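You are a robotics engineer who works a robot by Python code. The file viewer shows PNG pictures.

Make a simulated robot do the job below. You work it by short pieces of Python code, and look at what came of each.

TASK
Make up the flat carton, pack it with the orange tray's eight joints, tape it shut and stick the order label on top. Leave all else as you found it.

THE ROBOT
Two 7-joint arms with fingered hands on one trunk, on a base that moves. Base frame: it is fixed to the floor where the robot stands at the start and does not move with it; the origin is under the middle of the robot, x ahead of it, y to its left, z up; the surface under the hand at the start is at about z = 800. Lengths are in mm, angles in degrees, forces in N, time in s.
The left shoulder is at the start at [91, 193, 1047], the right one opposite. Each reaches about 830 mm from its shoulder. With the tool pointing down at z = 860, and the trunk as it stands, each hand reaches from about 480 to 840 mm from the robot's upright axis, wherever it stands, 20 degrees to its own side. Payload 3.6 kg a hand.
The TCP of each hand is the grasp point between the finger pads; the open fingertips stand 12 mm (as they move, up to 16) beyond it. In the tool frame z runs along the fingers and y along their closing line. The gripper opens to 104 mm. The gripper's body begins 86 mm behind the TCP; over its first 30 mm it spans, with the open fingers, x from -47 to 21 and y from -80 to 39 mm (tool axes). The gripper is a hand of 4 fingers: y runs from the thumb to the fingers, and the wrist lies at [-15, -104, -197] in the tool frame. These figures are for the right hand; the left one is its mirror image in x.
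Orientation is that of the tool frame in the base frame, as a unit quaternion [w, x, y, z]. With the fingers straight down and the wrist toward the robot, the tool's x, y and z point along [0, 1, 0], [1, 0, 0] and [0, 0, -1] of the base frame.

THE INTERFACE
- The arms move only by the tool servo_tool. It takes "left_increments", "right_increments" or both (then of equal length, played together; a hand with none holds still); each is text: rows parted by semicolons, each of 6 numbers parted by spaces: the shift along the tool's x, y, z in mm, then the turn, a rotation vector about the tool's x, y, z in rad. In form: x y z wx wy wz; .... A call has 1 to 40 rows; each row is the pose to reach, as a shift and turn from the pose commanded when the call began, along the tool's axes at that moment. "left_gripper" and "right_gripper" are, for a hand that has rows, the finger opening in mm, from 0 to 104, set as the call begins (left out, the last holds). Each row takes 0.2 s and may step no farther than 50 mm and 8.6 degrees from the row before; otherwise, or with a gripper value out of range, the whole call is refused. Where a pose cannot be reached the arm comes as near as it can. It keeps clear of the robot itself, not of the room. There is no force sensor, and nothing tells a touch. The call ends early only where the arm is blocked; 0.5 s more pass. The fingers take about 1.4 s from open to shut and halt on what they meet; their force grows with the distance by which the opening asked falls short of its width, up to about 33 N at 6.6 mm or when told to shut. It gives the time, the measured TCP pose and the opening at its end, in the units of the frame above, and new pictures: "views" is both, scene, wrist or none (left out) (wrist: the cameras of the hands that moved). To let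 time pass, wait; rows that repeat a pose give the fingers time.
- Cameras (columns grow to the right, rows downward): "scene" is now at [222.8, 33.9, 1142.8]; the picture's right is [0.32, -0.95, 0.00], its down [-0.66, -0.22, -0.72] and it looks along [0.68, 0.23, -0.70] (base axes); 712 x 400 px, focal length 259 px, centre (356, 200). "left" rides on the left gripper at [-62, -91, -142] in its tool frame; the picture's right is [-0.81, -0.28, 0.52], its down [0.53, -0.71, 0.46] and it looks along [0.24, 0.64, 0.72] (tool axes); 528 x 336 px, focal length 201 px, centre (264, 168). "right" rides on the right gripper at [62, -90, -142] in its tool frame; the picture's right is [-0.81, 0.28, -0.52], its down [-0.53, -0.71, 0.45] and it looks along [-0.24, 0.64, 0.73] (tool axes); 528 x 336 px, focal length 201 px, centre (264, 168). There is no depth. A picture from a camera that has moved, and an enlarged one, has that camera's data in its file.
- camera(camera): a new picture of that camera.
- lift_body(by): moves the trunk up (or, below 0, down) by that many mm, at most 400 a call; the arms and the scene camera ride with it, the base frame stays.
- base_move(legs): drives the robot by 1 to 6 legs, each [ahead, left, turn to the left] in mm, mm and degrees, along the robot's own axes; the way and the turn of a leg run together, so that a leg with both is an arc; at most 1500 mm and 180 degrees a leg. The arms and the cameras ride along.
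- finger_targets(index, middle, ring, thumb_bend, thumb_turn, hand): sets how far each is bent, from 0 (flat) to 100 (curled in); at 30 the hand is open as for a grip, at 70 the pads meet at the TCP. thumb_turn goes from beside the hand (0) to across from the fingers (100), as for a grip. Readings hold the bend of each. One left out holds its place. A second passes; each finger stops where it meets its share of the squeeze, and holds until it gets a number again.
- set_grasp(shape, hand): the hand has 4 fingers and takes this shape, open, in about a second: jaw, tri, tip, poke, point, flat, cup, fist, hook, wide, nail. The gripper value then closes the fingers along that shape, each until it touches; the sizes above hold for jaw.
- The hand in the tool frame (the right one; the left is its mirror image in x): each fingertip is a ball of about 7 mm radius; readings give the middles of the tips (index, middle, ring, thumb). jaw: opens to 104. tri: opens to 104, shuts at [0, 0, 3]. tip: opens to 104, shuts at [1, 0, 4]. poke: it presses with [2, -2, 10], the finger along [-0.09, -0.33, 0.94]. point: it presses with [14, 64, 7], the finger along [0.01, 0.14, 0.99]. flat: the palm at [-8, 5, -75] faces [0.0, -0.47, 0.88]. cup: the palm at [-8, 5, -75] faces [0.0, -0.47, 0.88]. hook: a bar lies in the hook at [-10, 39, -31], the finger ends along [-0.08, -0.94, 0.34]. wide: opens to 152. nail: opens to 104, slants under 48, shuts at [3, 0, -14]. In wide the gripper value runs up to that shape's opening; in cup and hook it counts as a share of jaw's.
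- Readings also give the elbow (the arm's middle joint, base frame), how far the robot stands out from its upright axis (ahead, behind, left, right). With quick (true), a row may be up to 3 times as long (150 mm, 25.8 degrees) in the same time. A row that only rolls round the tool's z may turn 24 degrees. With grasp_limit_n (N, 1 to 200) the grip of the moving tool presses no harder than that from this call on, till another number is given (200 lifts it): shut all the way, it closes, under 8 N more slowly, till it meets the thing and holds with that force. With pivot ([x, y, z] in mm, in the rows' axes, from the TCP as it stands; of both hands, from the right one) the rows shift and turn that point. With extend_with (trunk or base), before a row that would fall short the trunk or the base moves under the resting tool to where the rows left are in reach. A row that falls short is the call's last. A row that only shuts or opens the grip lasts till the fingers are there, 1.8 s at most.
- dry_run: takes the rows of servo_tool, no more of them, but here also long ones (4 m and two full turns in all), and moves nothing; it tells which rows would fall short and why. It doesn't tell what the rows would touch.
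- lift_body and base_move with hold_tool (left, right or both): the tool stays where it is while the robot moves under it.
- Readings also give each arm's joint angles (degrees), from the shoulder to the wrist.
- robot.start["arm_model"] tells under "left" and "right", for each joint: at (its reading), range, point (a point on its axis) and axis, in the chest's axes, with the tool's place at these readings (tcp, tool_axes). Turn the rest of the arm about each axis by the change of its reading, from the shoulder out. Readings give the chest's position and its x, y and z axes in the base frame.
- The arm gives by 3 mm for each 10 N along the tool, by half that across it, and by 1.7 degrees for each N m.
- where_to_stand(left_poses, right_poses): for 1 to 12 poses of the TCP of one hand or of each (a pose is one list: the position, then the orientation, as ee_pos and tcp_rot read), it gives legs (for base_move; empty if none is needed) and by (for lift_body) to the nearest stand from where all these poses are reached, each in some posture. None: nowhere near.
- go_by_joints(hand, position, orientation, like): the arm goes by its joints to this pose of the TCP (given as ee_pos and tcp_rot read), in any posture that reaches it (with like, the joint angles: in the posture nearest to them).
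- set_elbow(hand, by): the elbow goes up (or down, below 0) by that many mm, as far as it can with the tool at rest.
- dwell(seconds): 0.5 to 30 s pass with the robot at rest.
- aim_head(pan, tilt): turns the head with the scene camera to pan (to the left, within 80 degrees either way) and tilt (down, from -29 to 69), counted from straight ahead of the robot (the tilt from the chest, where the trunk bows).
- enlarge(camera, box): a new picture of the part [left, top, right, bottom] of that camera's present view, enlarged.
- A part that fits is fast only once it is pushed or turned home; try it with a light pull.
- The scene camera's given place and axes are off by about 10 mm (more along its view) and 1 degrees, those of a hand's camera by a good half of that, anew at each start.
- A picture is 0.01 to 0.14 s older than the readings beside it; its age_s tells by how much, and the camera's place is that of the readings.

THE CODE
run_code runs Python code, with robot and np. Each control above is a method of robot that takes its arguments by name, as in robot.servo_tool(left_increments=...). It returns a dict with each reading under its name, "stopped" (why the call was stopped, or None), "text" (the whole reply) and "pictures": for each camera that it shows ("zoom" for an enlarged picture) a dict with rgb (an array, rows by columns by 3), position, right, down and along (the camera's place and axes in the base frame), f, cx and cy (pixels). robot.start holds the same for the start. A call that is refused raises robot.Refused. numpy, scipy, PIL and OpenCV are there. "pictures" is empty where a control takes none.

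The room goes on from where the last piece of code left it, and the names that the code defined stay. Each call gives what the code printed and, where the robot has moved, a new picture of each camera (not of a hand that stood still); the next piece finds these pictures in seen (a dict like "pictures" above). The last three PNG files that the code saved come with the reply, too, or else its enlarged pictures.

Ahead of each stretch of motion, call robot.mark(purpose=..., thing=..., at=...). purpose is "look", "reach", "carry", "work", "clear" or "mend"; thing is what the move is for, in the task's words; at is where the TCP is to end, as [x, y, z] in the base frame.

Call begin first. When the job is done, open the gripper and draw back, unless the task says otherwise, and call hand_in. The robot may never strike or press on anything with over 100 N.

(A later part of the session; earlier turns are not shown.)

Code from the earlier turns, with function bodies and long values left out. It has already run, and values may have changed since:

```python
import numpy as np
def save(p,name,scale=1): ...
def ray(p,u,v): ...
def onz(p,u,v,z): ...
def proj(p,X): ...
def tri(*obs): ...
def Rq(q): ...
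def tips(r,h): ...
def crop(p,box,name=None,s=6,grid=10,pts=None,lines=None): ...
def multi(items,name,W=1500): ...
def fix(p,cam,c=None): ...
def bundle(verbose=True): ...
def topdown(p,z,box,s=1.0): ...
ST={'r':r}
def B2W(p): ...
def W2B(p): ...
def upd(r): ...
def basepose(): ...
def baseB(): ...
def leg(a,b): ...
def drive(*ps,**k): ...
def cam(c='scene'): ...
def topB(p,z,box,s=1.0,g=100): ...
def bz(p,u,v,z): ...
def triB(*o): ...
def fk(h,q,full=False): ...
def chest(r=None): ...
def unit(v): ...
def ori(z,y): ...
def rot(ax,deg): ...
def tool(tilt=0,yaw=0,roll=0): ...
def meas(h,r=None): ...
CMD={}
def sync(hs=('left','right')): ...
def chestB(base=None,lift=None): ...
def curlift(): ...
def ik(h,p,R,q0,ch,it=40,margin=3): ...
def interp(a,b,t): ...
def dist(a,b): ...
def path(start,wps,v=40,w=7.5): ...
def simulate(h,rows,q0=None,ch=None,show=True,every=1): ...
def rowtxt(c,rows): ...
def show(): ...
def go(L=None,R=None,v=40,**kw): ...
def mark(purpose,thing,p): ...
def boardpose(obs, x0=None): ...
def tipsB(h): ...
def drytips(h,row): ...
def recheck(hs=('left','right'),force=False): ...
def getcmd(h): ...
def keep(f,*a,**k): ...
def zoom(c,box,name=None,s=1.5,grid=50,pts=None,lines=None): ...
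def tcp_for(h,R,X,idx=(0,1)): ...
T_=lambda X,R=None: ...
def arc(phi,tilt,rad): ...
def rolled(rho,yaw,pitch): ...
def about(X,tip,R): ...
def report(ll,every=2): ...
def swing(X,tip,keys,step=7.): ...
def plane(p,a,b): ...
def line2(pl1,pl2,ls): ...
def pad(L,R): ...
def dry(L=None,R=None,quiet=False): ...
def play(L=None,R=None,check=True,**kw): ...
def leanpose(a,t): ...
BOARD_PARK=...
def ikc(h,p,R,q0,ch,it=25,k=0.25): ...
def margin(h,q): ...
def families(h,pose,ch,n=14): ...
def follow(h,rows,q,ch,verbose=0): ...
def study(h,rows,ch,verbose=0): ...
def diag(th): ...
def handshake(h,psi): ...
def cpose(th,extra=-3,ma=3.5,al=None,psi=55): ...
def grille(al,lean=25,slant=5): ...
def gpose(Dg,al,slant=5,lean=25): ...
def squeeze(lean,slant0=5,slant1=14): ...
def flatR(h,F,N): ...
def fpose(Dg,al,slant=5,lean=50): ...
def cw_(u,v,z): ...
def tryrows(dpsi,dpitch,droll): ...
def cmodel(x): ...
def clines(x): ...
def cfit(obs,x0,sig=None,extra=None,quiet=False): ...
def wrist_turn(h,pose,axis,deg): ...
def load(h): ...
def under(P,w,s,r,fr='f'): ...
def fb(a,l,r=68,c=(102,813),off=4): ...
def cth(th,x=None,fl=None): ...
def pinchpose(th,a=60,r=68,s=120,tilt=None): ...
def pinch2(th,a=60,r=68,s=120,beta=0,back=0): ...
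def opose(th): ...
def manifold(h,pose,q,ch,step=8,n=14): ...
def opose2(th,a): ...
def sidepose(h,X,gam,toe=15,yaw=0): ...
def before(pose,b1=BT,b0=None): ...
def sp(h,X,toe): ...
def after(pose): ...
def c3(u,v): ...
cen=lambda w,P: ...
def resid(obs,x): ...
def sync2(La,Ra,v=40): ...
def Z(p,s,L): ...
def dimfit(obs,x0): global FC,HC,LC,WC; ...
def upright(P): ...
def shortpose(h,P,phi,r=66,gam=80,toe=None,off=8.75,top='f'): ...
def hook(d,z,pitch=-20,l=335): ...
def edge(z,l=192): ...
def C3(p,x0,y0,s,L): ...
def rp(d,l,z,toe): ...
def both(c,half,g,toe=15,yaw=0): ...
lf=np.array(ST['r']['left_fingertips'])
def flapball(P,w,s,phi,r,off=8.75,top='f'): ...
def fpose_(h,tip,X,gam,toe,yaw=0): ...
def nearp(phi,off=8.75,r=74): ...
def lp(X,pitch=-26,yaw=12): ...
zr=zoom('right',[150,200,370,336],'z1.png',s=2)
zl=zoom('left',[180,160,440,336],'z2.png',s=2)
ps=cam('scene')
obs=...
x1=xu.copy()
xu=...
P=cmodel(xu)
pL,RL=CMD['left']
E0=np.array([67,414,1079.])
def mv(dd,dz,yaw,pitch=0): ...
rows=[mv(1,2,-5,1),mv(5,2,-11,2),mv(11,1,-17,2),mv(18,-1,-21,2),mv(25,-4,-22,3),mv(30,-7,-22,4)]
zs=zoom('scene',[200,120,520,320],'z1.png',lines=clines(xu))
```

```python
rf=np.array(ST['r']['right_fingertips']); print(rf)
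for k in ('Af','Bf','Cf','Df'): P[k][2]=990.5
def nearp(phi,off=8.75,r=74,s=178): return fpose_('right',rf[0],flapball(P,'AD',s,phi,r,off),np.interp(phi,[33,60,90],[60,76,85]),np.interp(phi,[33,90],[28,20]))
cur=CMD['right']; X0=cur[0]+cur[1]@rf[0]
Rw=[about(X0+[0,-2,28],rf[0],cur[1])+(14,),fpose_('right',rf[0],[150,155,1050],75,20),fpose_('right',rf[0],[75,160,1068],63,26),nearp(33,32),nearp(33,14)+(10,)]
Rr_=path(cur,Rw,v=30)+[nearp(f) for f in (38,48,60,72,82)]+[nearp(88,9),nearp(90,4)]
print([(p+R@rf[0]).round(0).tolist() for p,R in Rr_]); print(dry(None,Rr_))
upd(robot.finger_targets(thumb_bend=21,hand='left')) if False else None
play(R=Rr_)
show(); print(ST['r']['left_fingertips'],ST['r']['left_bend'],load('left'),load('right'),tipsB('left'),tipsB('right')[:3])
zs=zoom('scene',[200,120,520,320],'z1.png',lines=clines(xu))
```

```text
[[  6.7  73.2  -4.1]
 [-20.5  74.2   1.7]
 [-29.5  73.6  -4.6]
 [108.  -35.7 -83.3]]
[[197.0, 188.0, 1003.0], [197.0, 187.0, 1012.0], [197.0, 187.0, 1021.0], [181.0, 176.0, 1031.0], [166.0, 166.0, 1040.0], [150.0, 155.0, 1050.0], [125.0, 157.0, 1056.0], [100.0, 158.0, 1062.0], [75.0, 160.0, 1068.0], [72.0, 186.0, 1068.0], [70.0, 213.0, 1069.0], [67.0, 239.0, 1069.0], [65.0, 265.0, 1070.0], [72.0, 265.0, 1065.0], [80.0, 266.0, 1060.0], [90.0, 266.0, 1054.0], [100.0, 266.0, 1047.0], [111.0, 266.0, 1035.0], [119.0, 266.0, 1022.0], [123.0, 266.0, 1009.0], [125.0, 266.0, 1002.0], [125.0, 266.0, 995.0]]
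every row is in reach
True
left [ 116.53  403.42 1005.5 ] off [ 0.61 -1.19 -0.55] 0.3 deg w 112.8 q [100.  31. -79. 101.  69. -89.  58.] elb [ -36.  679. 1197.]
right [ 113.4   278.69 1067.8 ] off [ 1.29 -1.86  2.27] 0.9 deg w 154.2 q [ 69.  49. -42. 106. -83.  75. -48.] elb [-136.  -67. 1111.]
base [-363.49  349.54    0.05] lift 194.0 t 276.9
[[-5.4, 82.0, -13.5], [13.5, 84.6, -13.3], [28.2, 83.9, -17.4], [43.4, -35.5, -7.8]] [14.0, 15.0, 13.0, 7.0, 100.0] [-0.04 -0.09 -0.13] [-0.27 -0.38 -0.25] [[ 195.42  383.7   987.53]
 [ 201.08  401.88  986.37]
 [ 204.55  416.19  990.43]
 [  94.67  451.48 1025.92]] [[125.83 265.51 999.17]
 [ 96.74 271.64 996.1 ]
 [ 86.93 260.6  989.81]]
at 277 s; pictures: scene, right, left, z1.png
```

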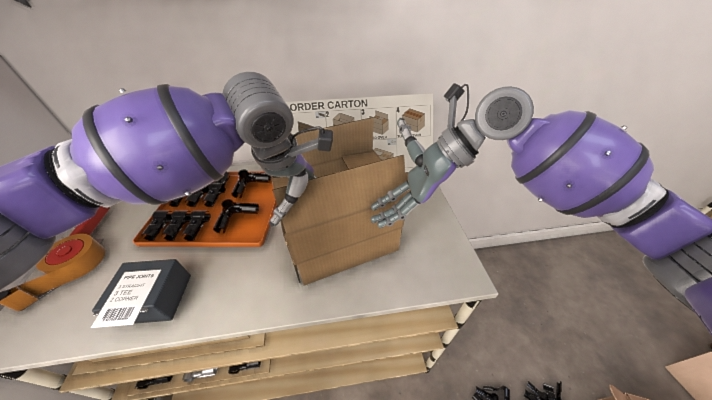

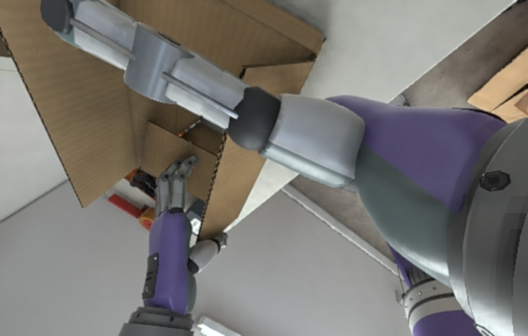

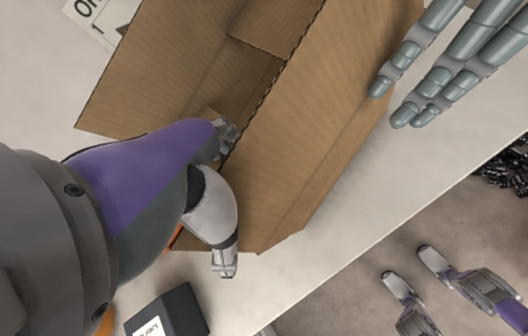

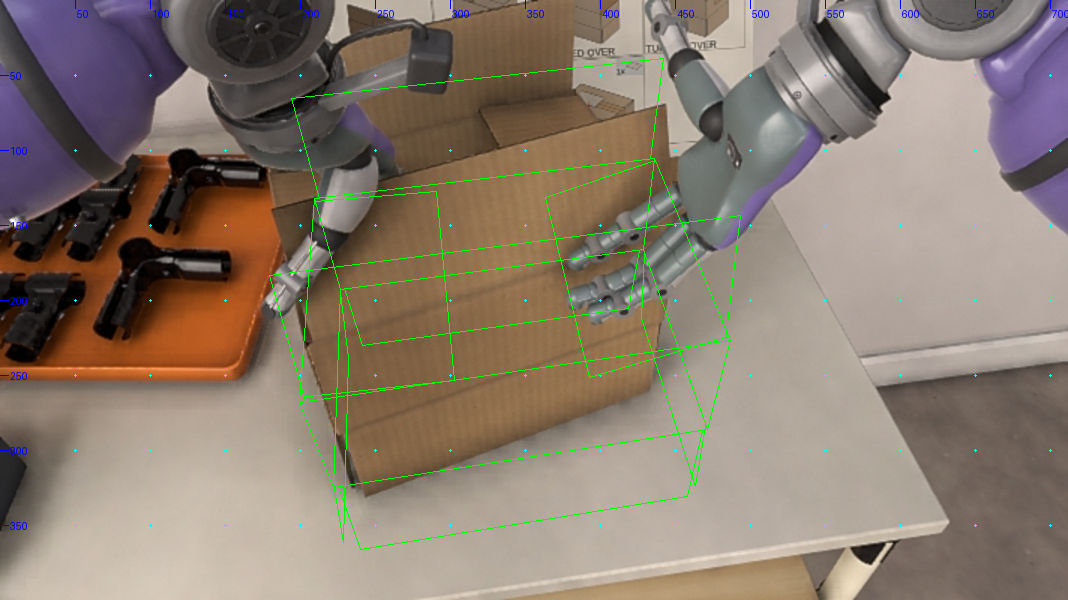

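```python
ps=cam('scene'); pr=cam('right'); pl=cam('left')
zs=zoom('scene',[220,80,480,300],'z1.png'); crop(pl,(60,0,460,300),'z2.png',2.5,20); crop(pr,(0,0,360,280),'z3.png',3,20)
```

```text
at 277 s; pictures: z1.png, z2.png, z3.png
```

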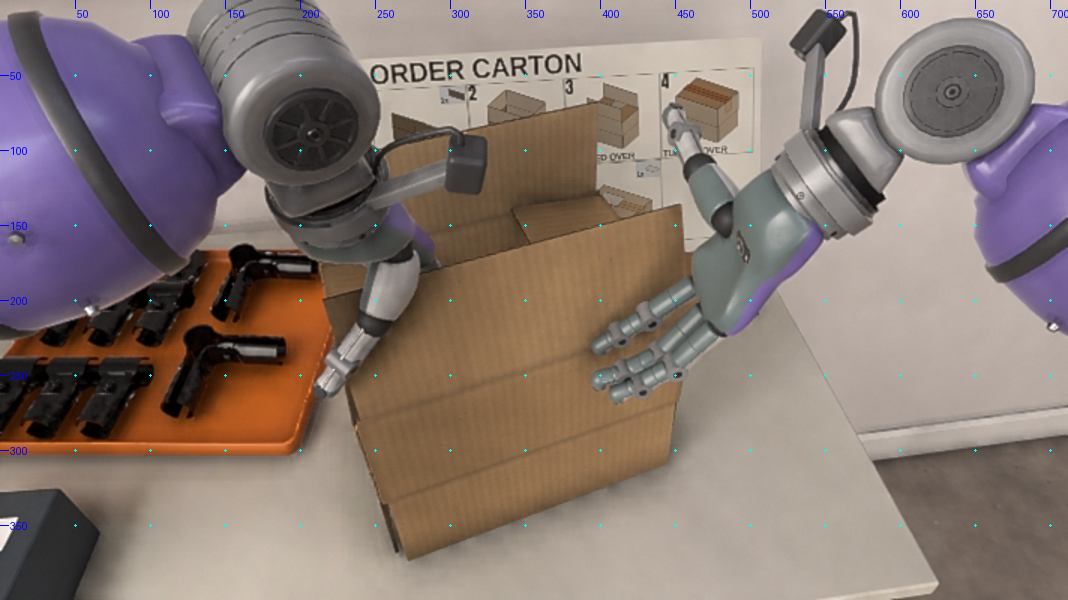

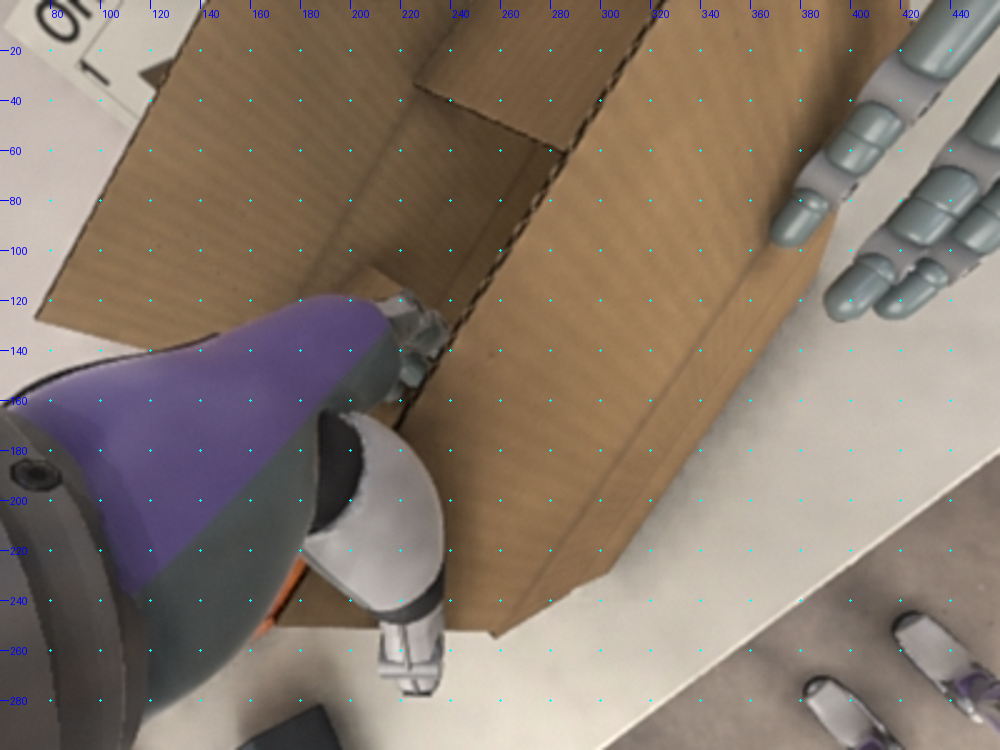

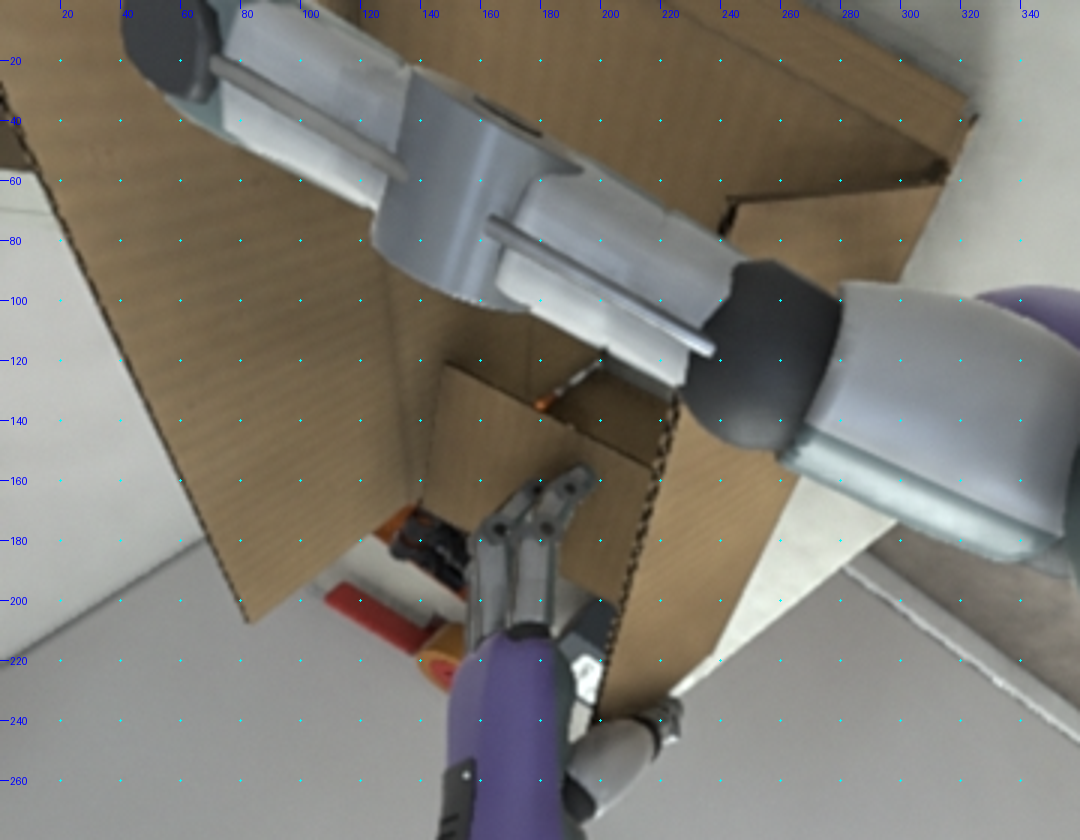

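```python
obs=Z(zs,1.5,[('ADfA',324,299),('ADfD',680,205),('Af',356,426),('Ar',384,502),('ADrA',409,559),('ADrD',667,461),('BArA',396,551),('CBfC',596,103),('DCfC',513,208),('Cf',598,195)])
obs+=C3(pl,60,0,2.5,[('CBfB',36,318),('Af',496,637),('DCfC',415,86),('BAfB',372,265)])+C3(pr,0,0,3,[('CBfB',249,623),('Bf',420,502),('BAfB',445,361),('Df',946,163),('ADfD',731,203)])
x1=xu.copy(); x1[:6]=[100,450,991,-8,90,8]; x1[7]=20; x1[8]=82; x1[10]=105
xu=cfit(obs,x1,sig=[60]*3+[15]*3+[5]+[20,20,5,20]+[10,5,5,5],extra=lambda P:[(P[k][2]-801)/3 for k in ('BArA','DCrD','BArB','DCrC')]); P=cmodel(xu); print(resid(obs,xu))
print({k:P[k].round(0) for k in ['Af','Bf','Cf','Df','ADfA','ADfD','CBrC','CBrB','CBfC','DCfD']})
print(BOARD_PARK); print('board TR now',bz(zs,761/1.5,38/1.5,1064), 'before',bz(fix(seen['scene'],'scene'),433,94,1064))
print(ST['r']['left_fingertips'],ST['r']['left_bend'])
```

```text
pos [ 89.29 439.05 990.08] rot [-11.41  89.51  10.77] theta 88.0 front [ 20.  86.  -1. 105.] rear [-1. -3. -6. -4.] res mm 6.0
[('ADfA', [0.0, 3.0]), ('ADfD', [0.0, 1.0]), ('Af', [1.0, -1.0]), ('Ar', [1.0, 1.0]), ('ADrA', [1.0, -1.0]), ('ADrD', [-0.0, 1.0]), ('BArA', [2.0, 6.0]), ('CBfC', [2.0, 1.0]), ('DCfC', [-2.0, 4.0]), ('Cf', [2.0, -1.0]), ('CBfB', [-1.0, 0.0]), ('Af', [-0.0, -2.0]), ('DCfC', [-2.0, -2.0]), ('BAfB', [-1.0, -0.0]), ('CBfB', [-1.0, -0.0]), ('Bf', [-5.0, 2.0]), ('BAfB', [1.0, -1.0]), ('Df', [-1.0, 2.0]), ('ADfD', [-1.0, -1.0])]
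{'Af': array([ 89., 439., 990.]), 'Bf': array([265., 477., 990.]), 'Cf': array([329., 225., 992.]), 'Df': array([153., 187., 992.]), 'ADfA': array([ 120.,  444., 1075.]), 'ADfD': array([ 181.,  198., 1077.]), 'CBrC': array([337., 229., 801.]), 'CBrB': array([276., 475., 799.]), 'CBfC': array([ 330.,  229., 1082.]), 'DCfD': array([137., 275., 997.])}
[ 486.91  235.75 1064.16   -1.74   29.87    0.37]
board TR now [ 475.75   28.04 1064.  ] before [ 475.29   28.93 1064.  ]
[[-5.4, 82.0, -13.5], [13.5, 84.6, -13.3], [28.2, 83.9, -17.4], [43.4, -35.5, -7.8]] [14.0, 15.0, 13.0, 7.0, 100.0]
at 277 s; pictures: none, as the robot has not moved
```

```python
mark('mend','carton: hold the left end wall',[212,460,1070])
upd(robot.finger_targets(thumb_bend=0,thumb_turn=100,hand='left'))
lf=np.array(ST['r']['left_fingertips']); print(lf,ST['r']['left_bend'],tipsB('left'))
for k in ('Af','Bf','Cf','Df'): P[k][2]=990.5
yw=13
EL=flapball(P,'BA',180-128,90,7); cur=CMD['left']; X0=cur[0]+cur[1]@lf[1]; Rs=fpose_('left',lf[1],EL,82,15,yw)[1]
Lw=[about(X0+[6,0,4],lf[1],interp(cur,(cur[0],Rs),0.3)[1]),about(X0+(EL-X0)*0.4+[4,0,4],lf[1],interp(cur,(cur[0],Rs),0.75)[1]),about(EL+[0,-8,3],lf[1],Rs),about(EL+[0,0,1],lf[1],Rs)+(8,),about(EL+[0,0,-8],lf[1],Rs)+(5,),about(EL+[0,-1,-17],lf[1],Rs)+(5,)]
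Lr=path(cur,Lw,v=30); print(EL)
for p,R in Lr[::2]: print([(p+R@t).round(0).tolist() for t in (lf[0],lf[2],[-3,-83,-13],[-3,-62,-55])])
print(dry(Lr,None))
```

```text
[[ -5.4  82.  -13.5]
 [ 13.5  84.6 -13.3]
 [ 28.2  83.9 -17.4]
 [  8.6 -54.6   1.6]] [14.0, 15.0, 13.0, 33.0, 100.0] [[ 195.32  384.06  988.94]
 [ 200.95  402.25  987.74]
 [ 204.41  416.57  991.77]
 [  67.5   421.24 1025.87]]
[215.89 459.2  999.25]
[[200.0, 386.0, 990.0], [205.0, 419.0, 991.0], [49.0, 403.0, 1056.0], [86.0, 402.0, 1086.0]]
[[207.0, 386.0, 994.0], [206.0, 420.0, 991.0], [61.0, 380.0, 1071.0], [99.0, 390.0, 1098.0]]
[[211.0, 386.0, 997.0], [202.0, 418.0, 991.0], [75.0, 359.0, 1087.0], [112.0, 380.0, 1109.0]]
[[218.0, 398.0, 999.0], [203.0, 427.0, 990.0], [96.0, 356.0, 1102.0], [129.0, 385.0, 1119.0]]
[[223.0, 409.0, 1000.0], [202.0, 433.0, 990.0], [118.0, 356.0, 1116.0], [146.0, 392.0, 1128.0]]
[[226.0, 416.0, 1002.0], [199.0, 435.0, 991.0], [141.0, 357.0, 1130.0], [161.0, 399.0, 1136.0]]
[[227.0, 420.0, 1004.0], [197.0, 433.0, 994.0], [164.0, 361.0, 1144.0], [176.0, 406.0, 1144.0]]
[[230.0, 440.0, 1005.0], [198.0, 444.0, 997.0], [192.0, 385.0, 1156.0], [193.0, 432.0, 1150.0]]
[[234.0, 455.0, 1007.0], [201.0, 452.0, 1002.0], [218.0, 412.0, 1166.0], [210.0, 457.0, 1155.0]]
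[[234.0, 463.0, 1005.0], [201.0, 460.0, 1000.0], [218.0, 420.0, 1164.0], [210.0, 465.0, 1153.0]]
[[234.0, 463.0, 996.0], [201.0, 460.0, 991.0], [218.0, 420.0, 1155.0], [210.0, 465.0, 1144.0]]
[[234.0, 462.0, 987.0], [201.0, 459.0, 982.0], [218.0, 419.0, 1146.0], [210.0, 464.0, 1135.0]]
every row is in reach
True
at 278 s; pictures: scene, right, left
```

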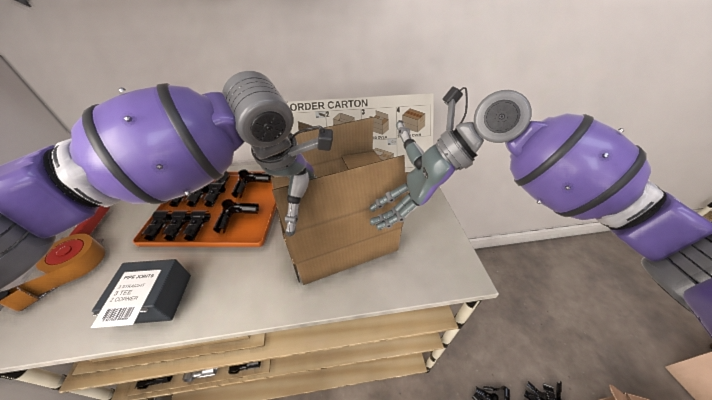

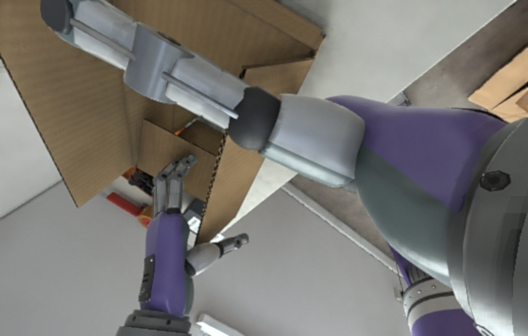

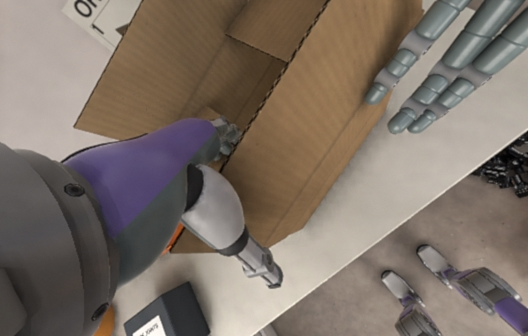

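```python
r=robot.camera(camera='left'); print([k for k in r.keys()]); 
if 'left_fingertips' in r: upd(r)
print(ST['r']['left_fingertips'],ST['r']['left_bend'])
print(drytips('left','0 0 0 0 0 0'))
crop(fix(r['pictures']['left'],'left'),(60,0,460,336),'z2.png',2,20)
```

```text
['stopped', 'text', 'taken', 'pictures']
[[-5.4, 82.0, -13.5], [13.5, 84.6, -13.3], [28.2, 83.9, -17.4], [8.6, -54.6, 1.6]] [14.0, 15.0, 13.0, 33.0, 100.0]
[[ 622. -277.  988.]
 [ 634. -262.  986.]
 [ 642. -249.  990.]
 [ 515. -198. 1024.]]
at 278 s; pictures: scene, z2.png
```

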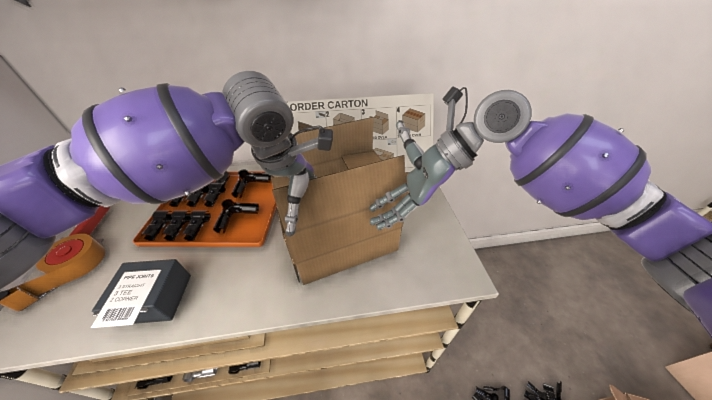

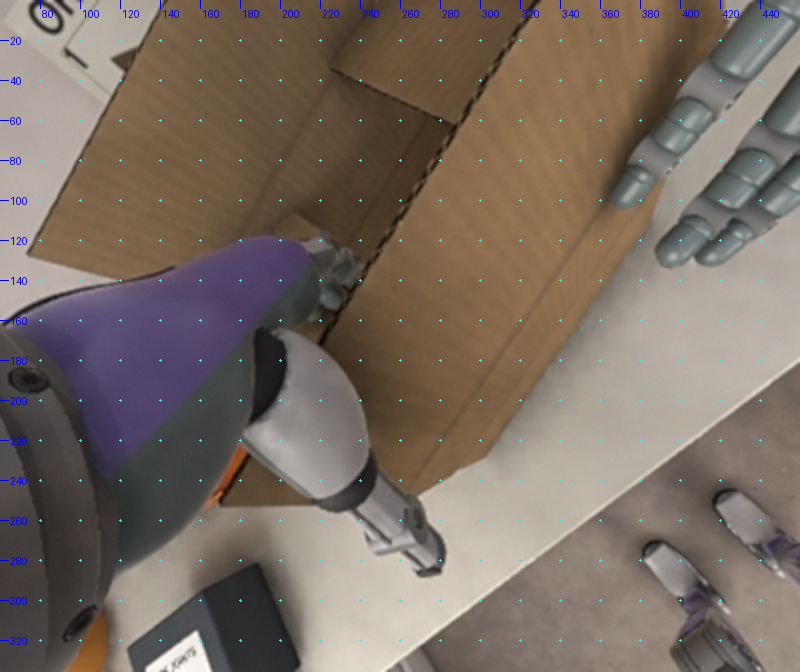

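```python
upd(robot.finger_targets(thumb_bend=0,hand='left')); print(ST['r']['left_fingertips'][3],ST['r']['left_bend'])
if ST['r']['left_fingertips'][3][1]<-70:
    play(L=Lr)
    show(); print(load('left'),tipsB('left'))
    zs=zoom('scene',[220,80,480,300],'z1.png',lines=clines(xu))
```

```text
[-1.7, -78.8, -8.2] [14.0, 14.0, 13.0, 7.0, 99.0]
left [ 225.22  430.12 1070.7 ] off [-0.17  2.71  7.96] 1.1 deg w 145.5 q [ 86.  42. -57.  88.  90. -70. 137.] elb [ -84.  732. 1153.]
right [ 109.51  281.54 1063.4 ] off [-2.6   0.99 -2.13] 0.2 deg w 153.8 q [ 68.  49. -42. 106. -83.  75. -49.] elb [-138.  -66. 1109.]
base [-363.52  349.63    0.06] lift 194.0 t 284.6
[0.64 0.05 0.12] [[ 233.47  466.1   996.05]
 [ 217.47  458.47  995.61]
 [ 202.42  458.37  995.18]
 [ 218.57  416.91 1148.55]]
at 285 s; pictures: scene, left, z1.png
```

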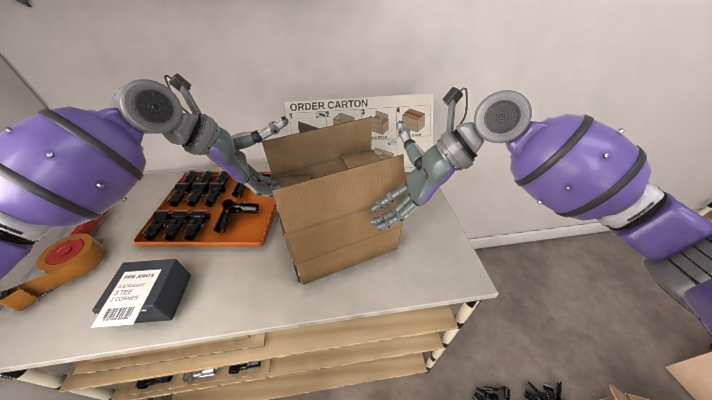

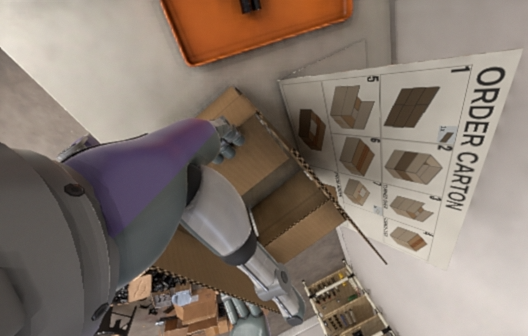

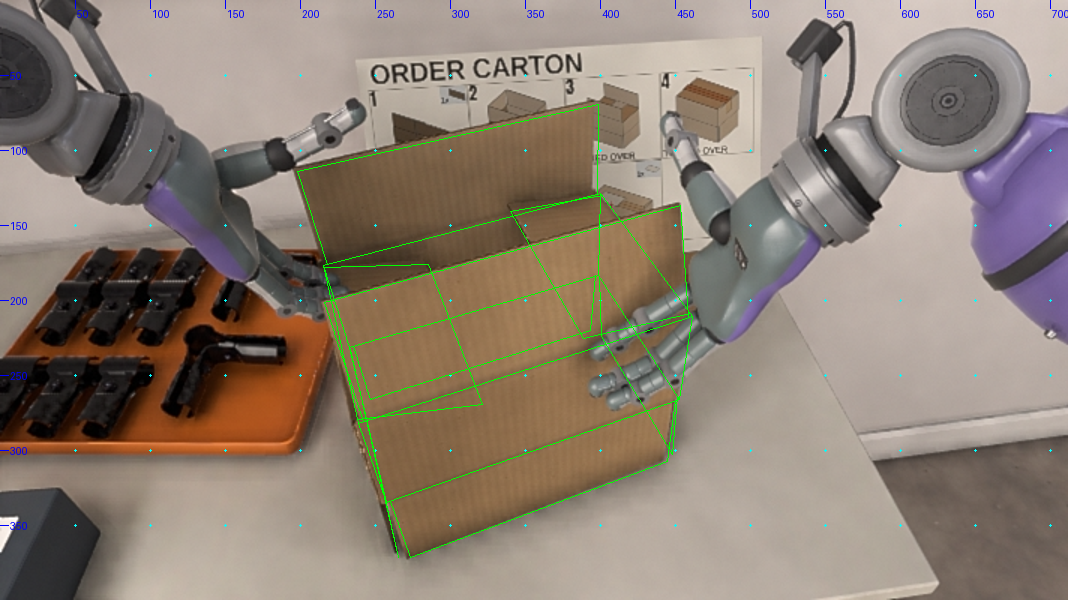

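```python
rf=np.array(ST['r']['right_fingertips']); print(rf)
yw=14
def ringp(phi,press,gam,back=28,s=143,r=90,toe=5):
    E=flapball(P,'AD',s,phi,r,0); loc=np.array([-37.5,73.6-0.42*back,-4.6-0.9*back])
    return fpose_('right',loc,E+[0,0,-press],gam,toe,yw)
cur=CMD['right']; X0=cur[0]+cur[1]@rf[2]
Rw=[fpose_('right',rf[2],X0+[-5,5,45],62,18,4),fpose_('right',rf[2],[120,290,1095],25,10,10),ringp(20,-22,2),ringp(20,-4,2)+(10,),ringp(20,13,2)+(6,)]
Rr_=path(cur,Rw,v=30)
arc=[ringp(25,13,3),ringp(31,12,5),ringp(38,10,8),ringp(46,8,12)]
o=simulate('right',Rr_+arc,every=4); print(dry(None,Rr_+arc))
print([[(p+R@t).round(0).tolist() for t in (rf[0],rf[2])] for p,R in Rr_[::3]])
mark('work','bottom long flaps: fold the near one',arc[-1][0])
play(R=Rr_+arc,L=[about(EL+[0,-1,-22],lf[1],Rs)])
show(); print(load('left'),load('right'),tipsB('right')[:3])
zs=zoom('scene',[220,80,480,300],'z1.png',lines=clines(xu))
```

```text
[[  7.3  73.2  -4.2]
 [-23.6  70.    3.3]
 [-33.9  76.9  -6.9]
 [108.  -35.7 -83.3]]
0 [ 102.  282. 1078.] err 0 0 q [ 68.  51. -41. 111. -85.  72. -49.] elb [-146.  -73. 1113.] wr [  66.  102. 1205.]
4 [  72.  292. 1123.] err 0 0 q [ 63.  58. -36. 129. -98.  60. -51.] elb [-177.  -98. 1123.] wr [  -8.  112. 1228.]
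8 [  65.  311. 1156.] err 0 0 q [  55.   59.  -34.  140. -127.   46.  -52.] elb [-196. -100. 1108.] wr [ -57.  132. 1210.]
12 [  99.  347. 1136.] err 0 0 q [  44.   44.  -37.  131. -157.   28.  -61.] elb [-202.  -49. 1033.] wr [ -36.  169. 1127.]
16 [  99.  347. 1107.] err 0 0 q [  40.   44.  -37.  128. -159.   23.  -62.] elb [-215.  -46. 1024.] wr [ -36.  169. 1098.]
20 [ 127.  354. 1095.] err 0 0 q [  48.   43.  -42.  123. -153.   27.  -62.] elb [-186.  -41. 1035.] wr [  -8.  176. 1104.]
21 [ 139.  358. 1091.] err 0 0 q [  52.   43.  -45.  121. -149.   30.  -61.] elb [-171.  -40. 1044.] wr [   5.  179. 1112.]
every row is in reach
True
[[[123.0, 268.0, 1009.0], [83.0, 264.0, 998.0]], [[114.0, 274.0, 1055.0], [80.0, 268.0, 1033.0]], [[129.0, 287.0, 1100.0], [106.0, 281.0, 1066.0]], [[144.0, 305.0, 1135.0], [134.0, 300.0, 1095.0]], [[171.0, 332.0, 1141.0], [173.0, 328.0, 1100.0]], [[171.0, 332.0, 1117.0], [173.0, 328.0, 1076.0]]]
left [ 223.87  430.91 1068.2 ] off [-2.08  2.98 11.12] 1.7 deg w 145.1 q [ 86.  42. -57.  88.  90. -70. 138.] elb [ -84.  733. 1151.]
right [ 137.72  357.27 1094.5 ] off [-1.43 -0.23  3.41] 2.1 deg w 153.7 q [  45.   36.  -34.  121. -141.   34.  -78.] elb [-188.  -12. 1014.]
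base [-363.52  349.63    0.06] lift 194.0 t 289.5
[0.94 0.25 0.23] [-0.16 -1.19  0.16] [[ 209.67  341.88 1090.6 ]
 [ 199.82  349.03 1063.42]
 [ 202.94  337.98 1053.16]]
at 289 s; pictures: scene, right, z1.png
```

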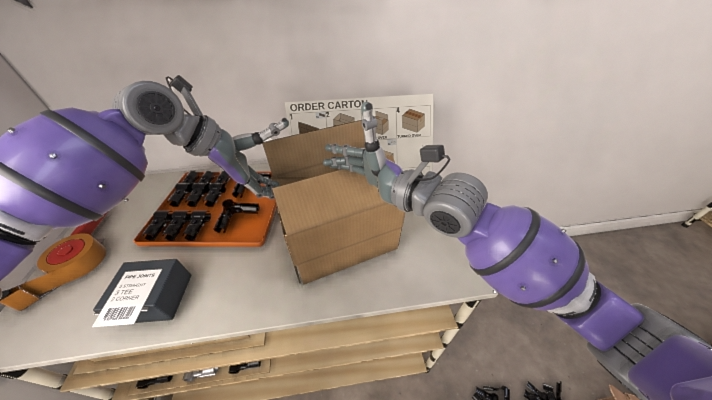

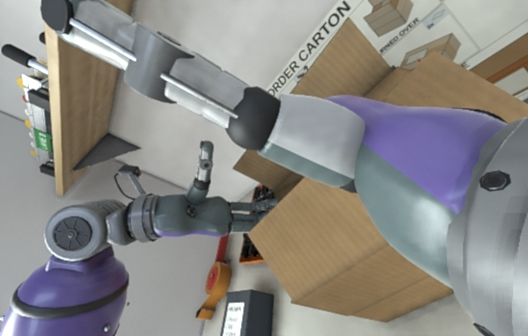

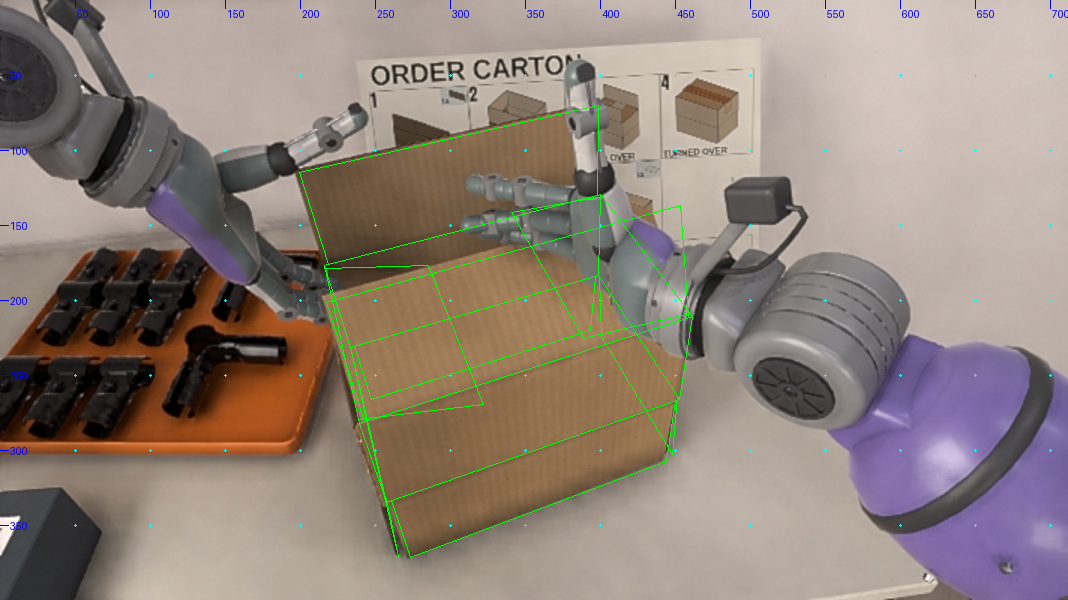

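```python
def ringt(phi,r,gam,off=8.75,s=150,toe=10): return fpose_('right',rf[2],flapball(P,'AD',s,phi,r,off),gam,toe,yw)
wp=[ringp(53,6,18,26),ringp(60,4,25,20),ringp(67,3,32,12),ringt(74,82,42,7,s=135),ringt(81,68,54,7,s=142),ringt(87,54,66,7,s=150,toe=14),ringt(90,44,76,5,s=158,toe=18),ringt(90,44,76,-2,s=158,toe=18)+(4,)]
Rr_=path(CMD['right'],wp,v=30)
print([(p+R@rf[2]).round(0).tolist() for p,R in Rr_])
play(R=Rr_)
show(); print(load('left'),load('right'),tipsB('right')[:3])
zs=zoom('scene',[220,80,480,300],'z1.png',lines=clines(xu))
```

```text
[[211.0, 337.0, 1035.0], [214.0, 333.0, 1028.0], [214.0, 328.0, 1020.0], [206.0, 327.0, 1020.0], [197.0, 327.0, 1020.0], [193.0, 322.0, 1014.0], [188.0, 317.0, 1008.0], [183.0, 312.0, 1004.0], [178.0, 307.0, 1000.0], [174.0, 302.0, 998.0], [171.0, 297.0, 996.0], [171.0, 297.0, 992.0], [171.0, 297.0, 988.0]]
left [ 226.76  426.42 1068.  ] off [ 0.81 -1.51 10.92] 0.6 deg w 143.2 q [ 85.  42. -57.  88.  90. -69. 136.] elb [ -83.  734. 1150.]
right [ 180.41  320.77 1068.2 ] off [ 0.06  0.53 -0.04] 0.2 deg w 153.8 q [ 76.  29. -39.  81. -90.  87. -73.] elb [ -69.   24. 1105.]
base [-363.49  349.54    0.05] lift 194.0 t 293.0
[ 0.28 -0.16 -0.08] [-0.03  0.06  0.08] [[ 208.03  310.22 1000.71]
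 [ 176.13  309.77  996.29]
 [ 170.56  297.23  989.27]]
at 293 s; pictures: scene, right, left, z1.png
```

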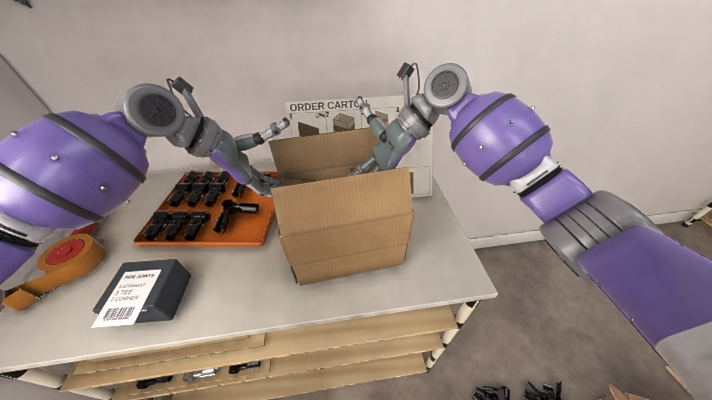

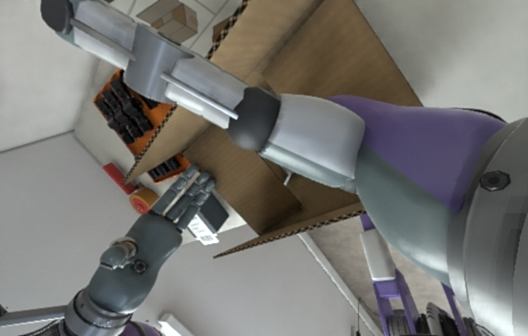

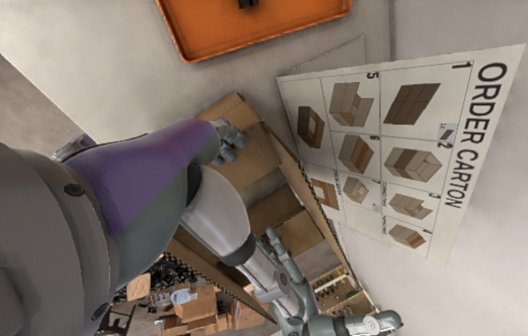

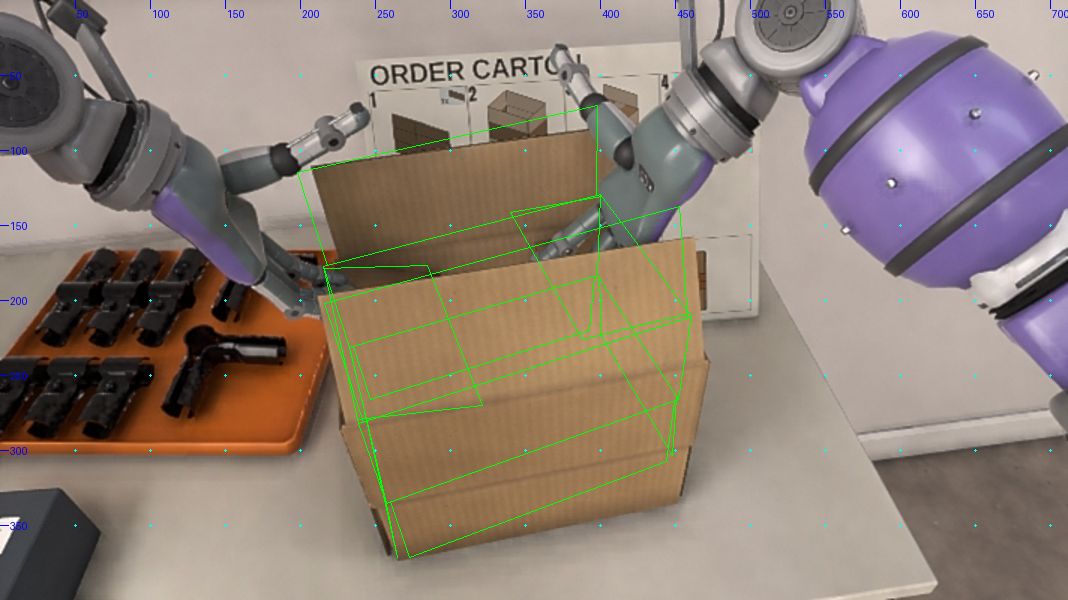

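```python
ps=cam('scene'); pr=cam('right'); pl=cam('left')
obs=Z(zs,1.5,[('ADfA',319,297),('ADfD',695,238),('Af',341,428),('Df',709,360),('Ar',374,509),('Dr',689,446),('ADrA',397,560),('ADrD',680,502),('BArA',387,553),('DCrD',684,494),('CBfB',312,168)])+Z(pr,1,[('ADfA',213,257),('CBfB',126,178)])+Z(pl,1,[('CBfC',375,281)])
x1=xu.copy(); x1[:6]=[85,450,991,-1,90,1]; x1[7]=25
xu=cfit(obs,x1,sig=[60]*3+[15]*3+[5]+[20,20,5,20]+[10,5,5,5],extra=lambda P:[(P[k][2]-801)/3 for k in ('BArA','DCrD','BArB','DCrC')]); P=cmodel(xu); print(resid(obs,xu))
print({k:P[k].round(0) for k in ['Af','Bf','Cf','Df','ADfA','ADfD']}); print(tipsB('left'))
crop(pr,(80,0,440,300),'z2.png',3,20,lines=clines(xu)); crop(pl,(140,60,440,336),'z3.png',3,20,lines=clines(xu))
```

```text
pos [ 86.69 448.49 988.42] rot [-4.59 89.61  3.24] theta 89.2 front [ 31.  86.  -8. 105.] rear [-1. -3. -6. -5.] res mm 12.6
[('ADfA', [0.0, 3.0]), ('ADfD', [-4.0, -1.0]), ('Af', [2.0, 1.0]), ('Df', [-3.0, -2.0]), ('Ar', [1.0, -1.0]), ('Dr', [1.0, -6.0]), ('ADrA', [4.0, 3.0]), ('ADrD', [-3.0, -2.0]), ('BArA', [1.0, 7.0]), ('DCrD', [-0.0, -1.0]), ('CBfB', [5.0, -2.0]), ('ADfA', [0.0, 1.0]), ('CBfB', [-12.0, -1.0]), ('CBfC', [-13.0, 0.0])]
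{'Af': array([ 87., 448., 988.]), 'Bf': array([266., 462., 989.]), 'Cf': array([289., 203., 993.]), 'Df': array([109., 189., 992.]), 'ADfA': array([ 132.,  450., 1066.]), 'ADfD': array([ 154.,  198., 1070.])}
[[ 237.58  460.86  995.07]
 [ 219.18  449.92  996.1 ]
 [ 203.91  451.36  994.19]
 [ 219.6   414.14 1145.96]]
at 293 s; pictures: z2.png, z3.png
```

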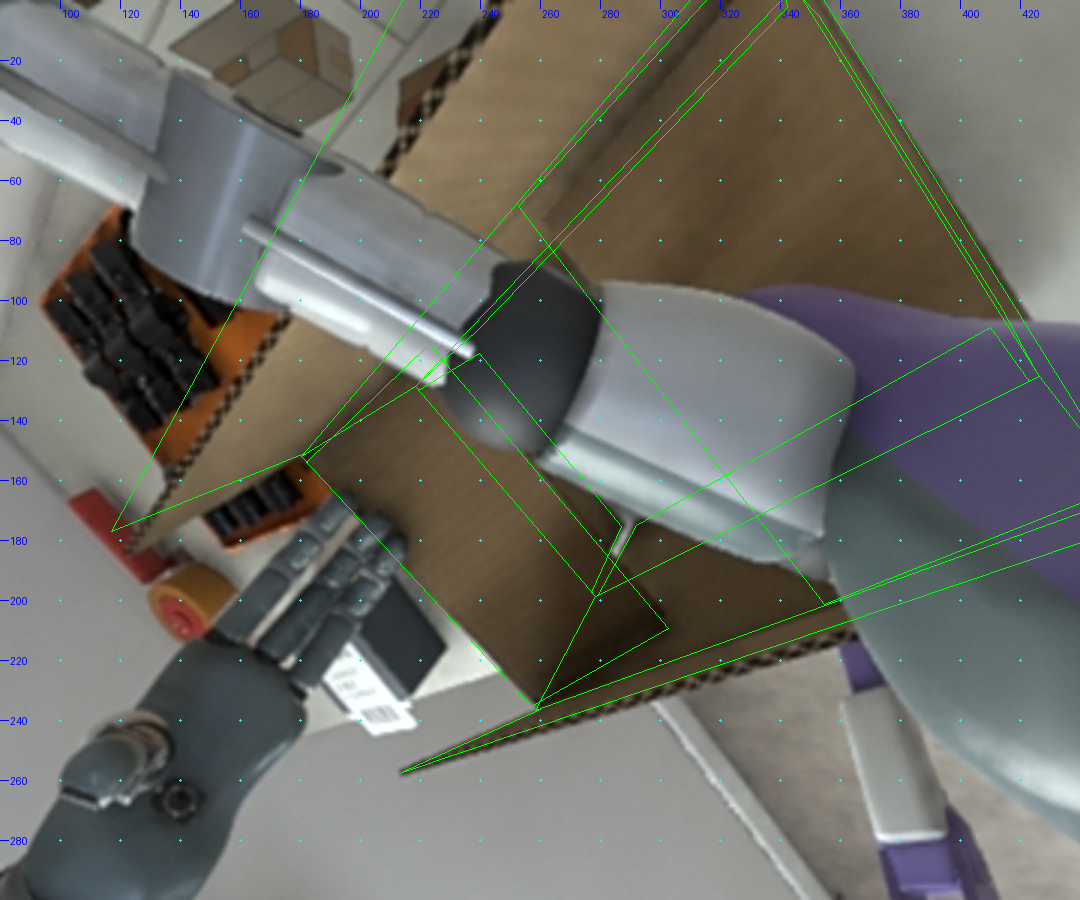

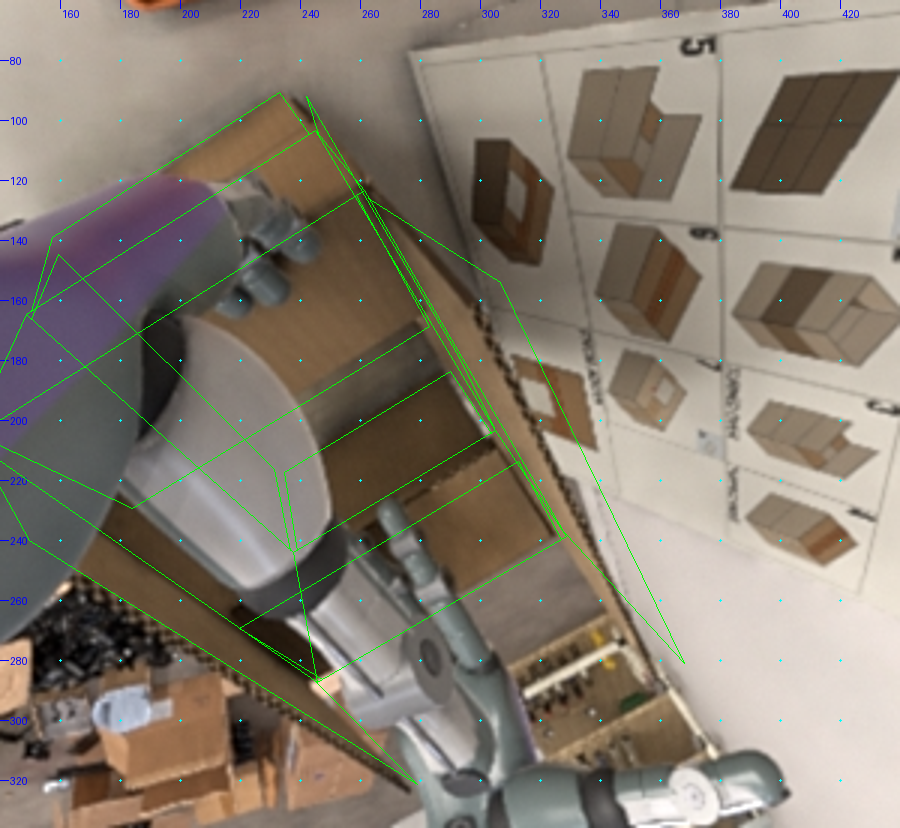

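```python
obs=obs[:-3]+C3(pr,80,0,3,[('ADfA',400,772),('CBfB',125,553),('Af',537,708),('Bf',303,457)])+C3(pl,140,60,3,[('CBfC',660,685),('ADfD',408,792),('DCfC',497,450)])
x1=xu.copy(); x1[9]=0
xu=cfit(obs,x1,sig=[60]*3+[15]*3+[5]+[20,20,10,20]+[10,5,5,5],extra=lambda P:[(P[k][2]-801)/2 for k in ('BArA','DCrD','BArB','DCrC')]); P=cmodel(xu); print(resid(obs,xu))
print({k:P[k].round(0) for k in ['Af','Bf','Cf','Df','ADfA','ADfD']})
for k in ('Af','Bf','Cf','Df'): P[k][2]=990.5
lf=np.array(ST['r']['left_fingertips']); rf=np.array(ST['r']['right_fingertips']); print(lf,rf)
yw=np.degrees(np.arctan2(*(P['Bf']-P['Af'])[[1,0]])); print(yw)
EL2=flapball(P,'BA',180-62,90,5); Rs2=fpose_('left',lf[1],EL2,82,15,yw)[1]; cur=CMD['left']; X0=cur[0]+cur[1]@lf[1]
Lw=[about(X0+[0,0,20],lf[1],cur[1])+(10,),about(X0+[-8,0,36],lf[1],cur[1])+(18,),about(EL2+[5,0,14],lf[1],Rs2),about(EL2+[0,0,-2],lf[1],Rs2)+(8,),about(EL2+[0,0,-17],lf[1],Rs2)+(5,)]
def farp(phi,off=8.75,r=72,s=140): return fpose_('right',rf[2],flapball(P,'CB',s,phi,r,off),np.interp(phi,[0,50,90],[70,80,85]),20,yw)
cur=CMD['right']; X0=cur[0]+cur[1]@rf[2]; F0=flapball(P,'CB',140,0,72,30)
Rw=[about(X0+[10,0,40],rf[2],cur[1]),about(X0+[25,5,112],rf[2],cur[1]),about(F0+[-3,0,45],rf[2],farp(0)[1]),farp(0,30)+(22,)]
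Lr=path(CMD['left'],Lw,v=30); Rr_=path(cur,Rw,v=30)
arc=[farp(0,20),farp(0,12)]+[farp(f) for f in (6,15,26,38,50,62,73,83)]+[farp(90,6),farp(90,2)]
print(len(Lr),len(Rr_),dry(Lr,Rr_+arc))
```

```text
pos [ 87.93 449.01 989.01] rot [-3.43 89.23  2.23] theta 90.9 front [ 31.  96.  -2. 105.] rear [-1. -3. -6. -4.] res mm 3.9
[('ADfA', [1.0, 1.0]), ('ADfD', [-1.0, 2.0]), ('Af', [2.0, 0.0]), ('Df', [-1.0, 2.0]), ('Ar', [0.0, -3.0]), ('Dr', [2.0, -2.0]), ('ADrA', [2.0, -0.0]), ('ADrD', [-2.0, 1.0]), ('BArA', [1.0, 4.0]), ('DCrD', [0.0, 2.0]), ('CBfB', [3.0, 1.0]), ('ADfA', [-1.0, 1.0]), ('CBfB', [-1.0, 1.0]), ('Af', [-2.0, 1.0]), ('Bf', [-4.0, 1.0]), ('CBfC', [-0.0, -1.0]), ('ADfD', [1.0, -0.0]), ('DCfC', [1.0, -0.0])]
{'Af': array([ 88., 449., 989.]), 'Bf': array([267., 463., 991.]), 'Cf': array([284., 204., 995.]), 'Df': array([104., 190., 993.]), 'ADfA': array([ 133.,  449., 1067.]), 'ADfD': array([ 149.,  197., 1071.])}
[[ -7.4  80.  -12.9]
 [ 12.6  74.6  -7.4]
 [ 27.3  75.5 -12.1]
 [ -1.7 -78.8  -8.2]] [[  7.3  73.2  -4.2]
 [-23.9  68.8   2.5]
 [-33.8  75.4  -7.3]
 [108.  -35.7 -83.3]]
4.553954543785885
every row is in reach
11 12 True
at 293 s; pictures: scene
```

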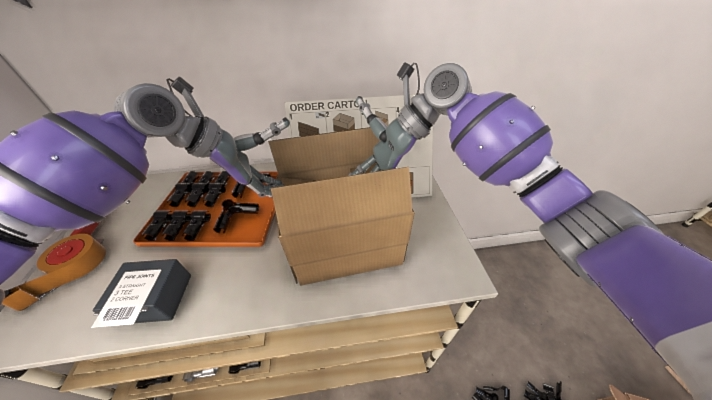

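```python
mark('reach','bottom long flaps: the far one',farp(0,30)[0])
play(L=Lr,R=Rr_)
show(); print(load('left'),tipsB('left')[:3],tipsB('right')[:3])
zs=zoom('scene',[220,80,480,300],'z1.png',lines=clines(xu))
```

```text
left [ 155.7   429.85 1067.3 ] off [ 1.07  4.74 13.01] 2.3 deg w 141.2 q [ 81.  49. -54. 102.  93. -72. 135.] elb [-113.  763. 1148.]
right [ 312.05  363.7  1144.5 ] off [ 2.07 -0.07  1.26] 0.1 deg w 153.8 q [ 98.  11. -42.  40. -94.  80. -84.] elb [  -6.  117. 1197.]
base [-363.49  349.54    0.05] lift 194.0 t 296.6
[ 1.27 -0.35  0.19] [[169.7  463.71 996.75]
 [152.81 456.29 996.9 ]
 [137.61 459.8  995.59]] [[ 344.57  351.67 1079.49]
 [ 314.04  355.85 1070.09]
 [ 306.93  345.3  1063.78]]
at 297 s; pictures: scene, right, left, z1.png
```

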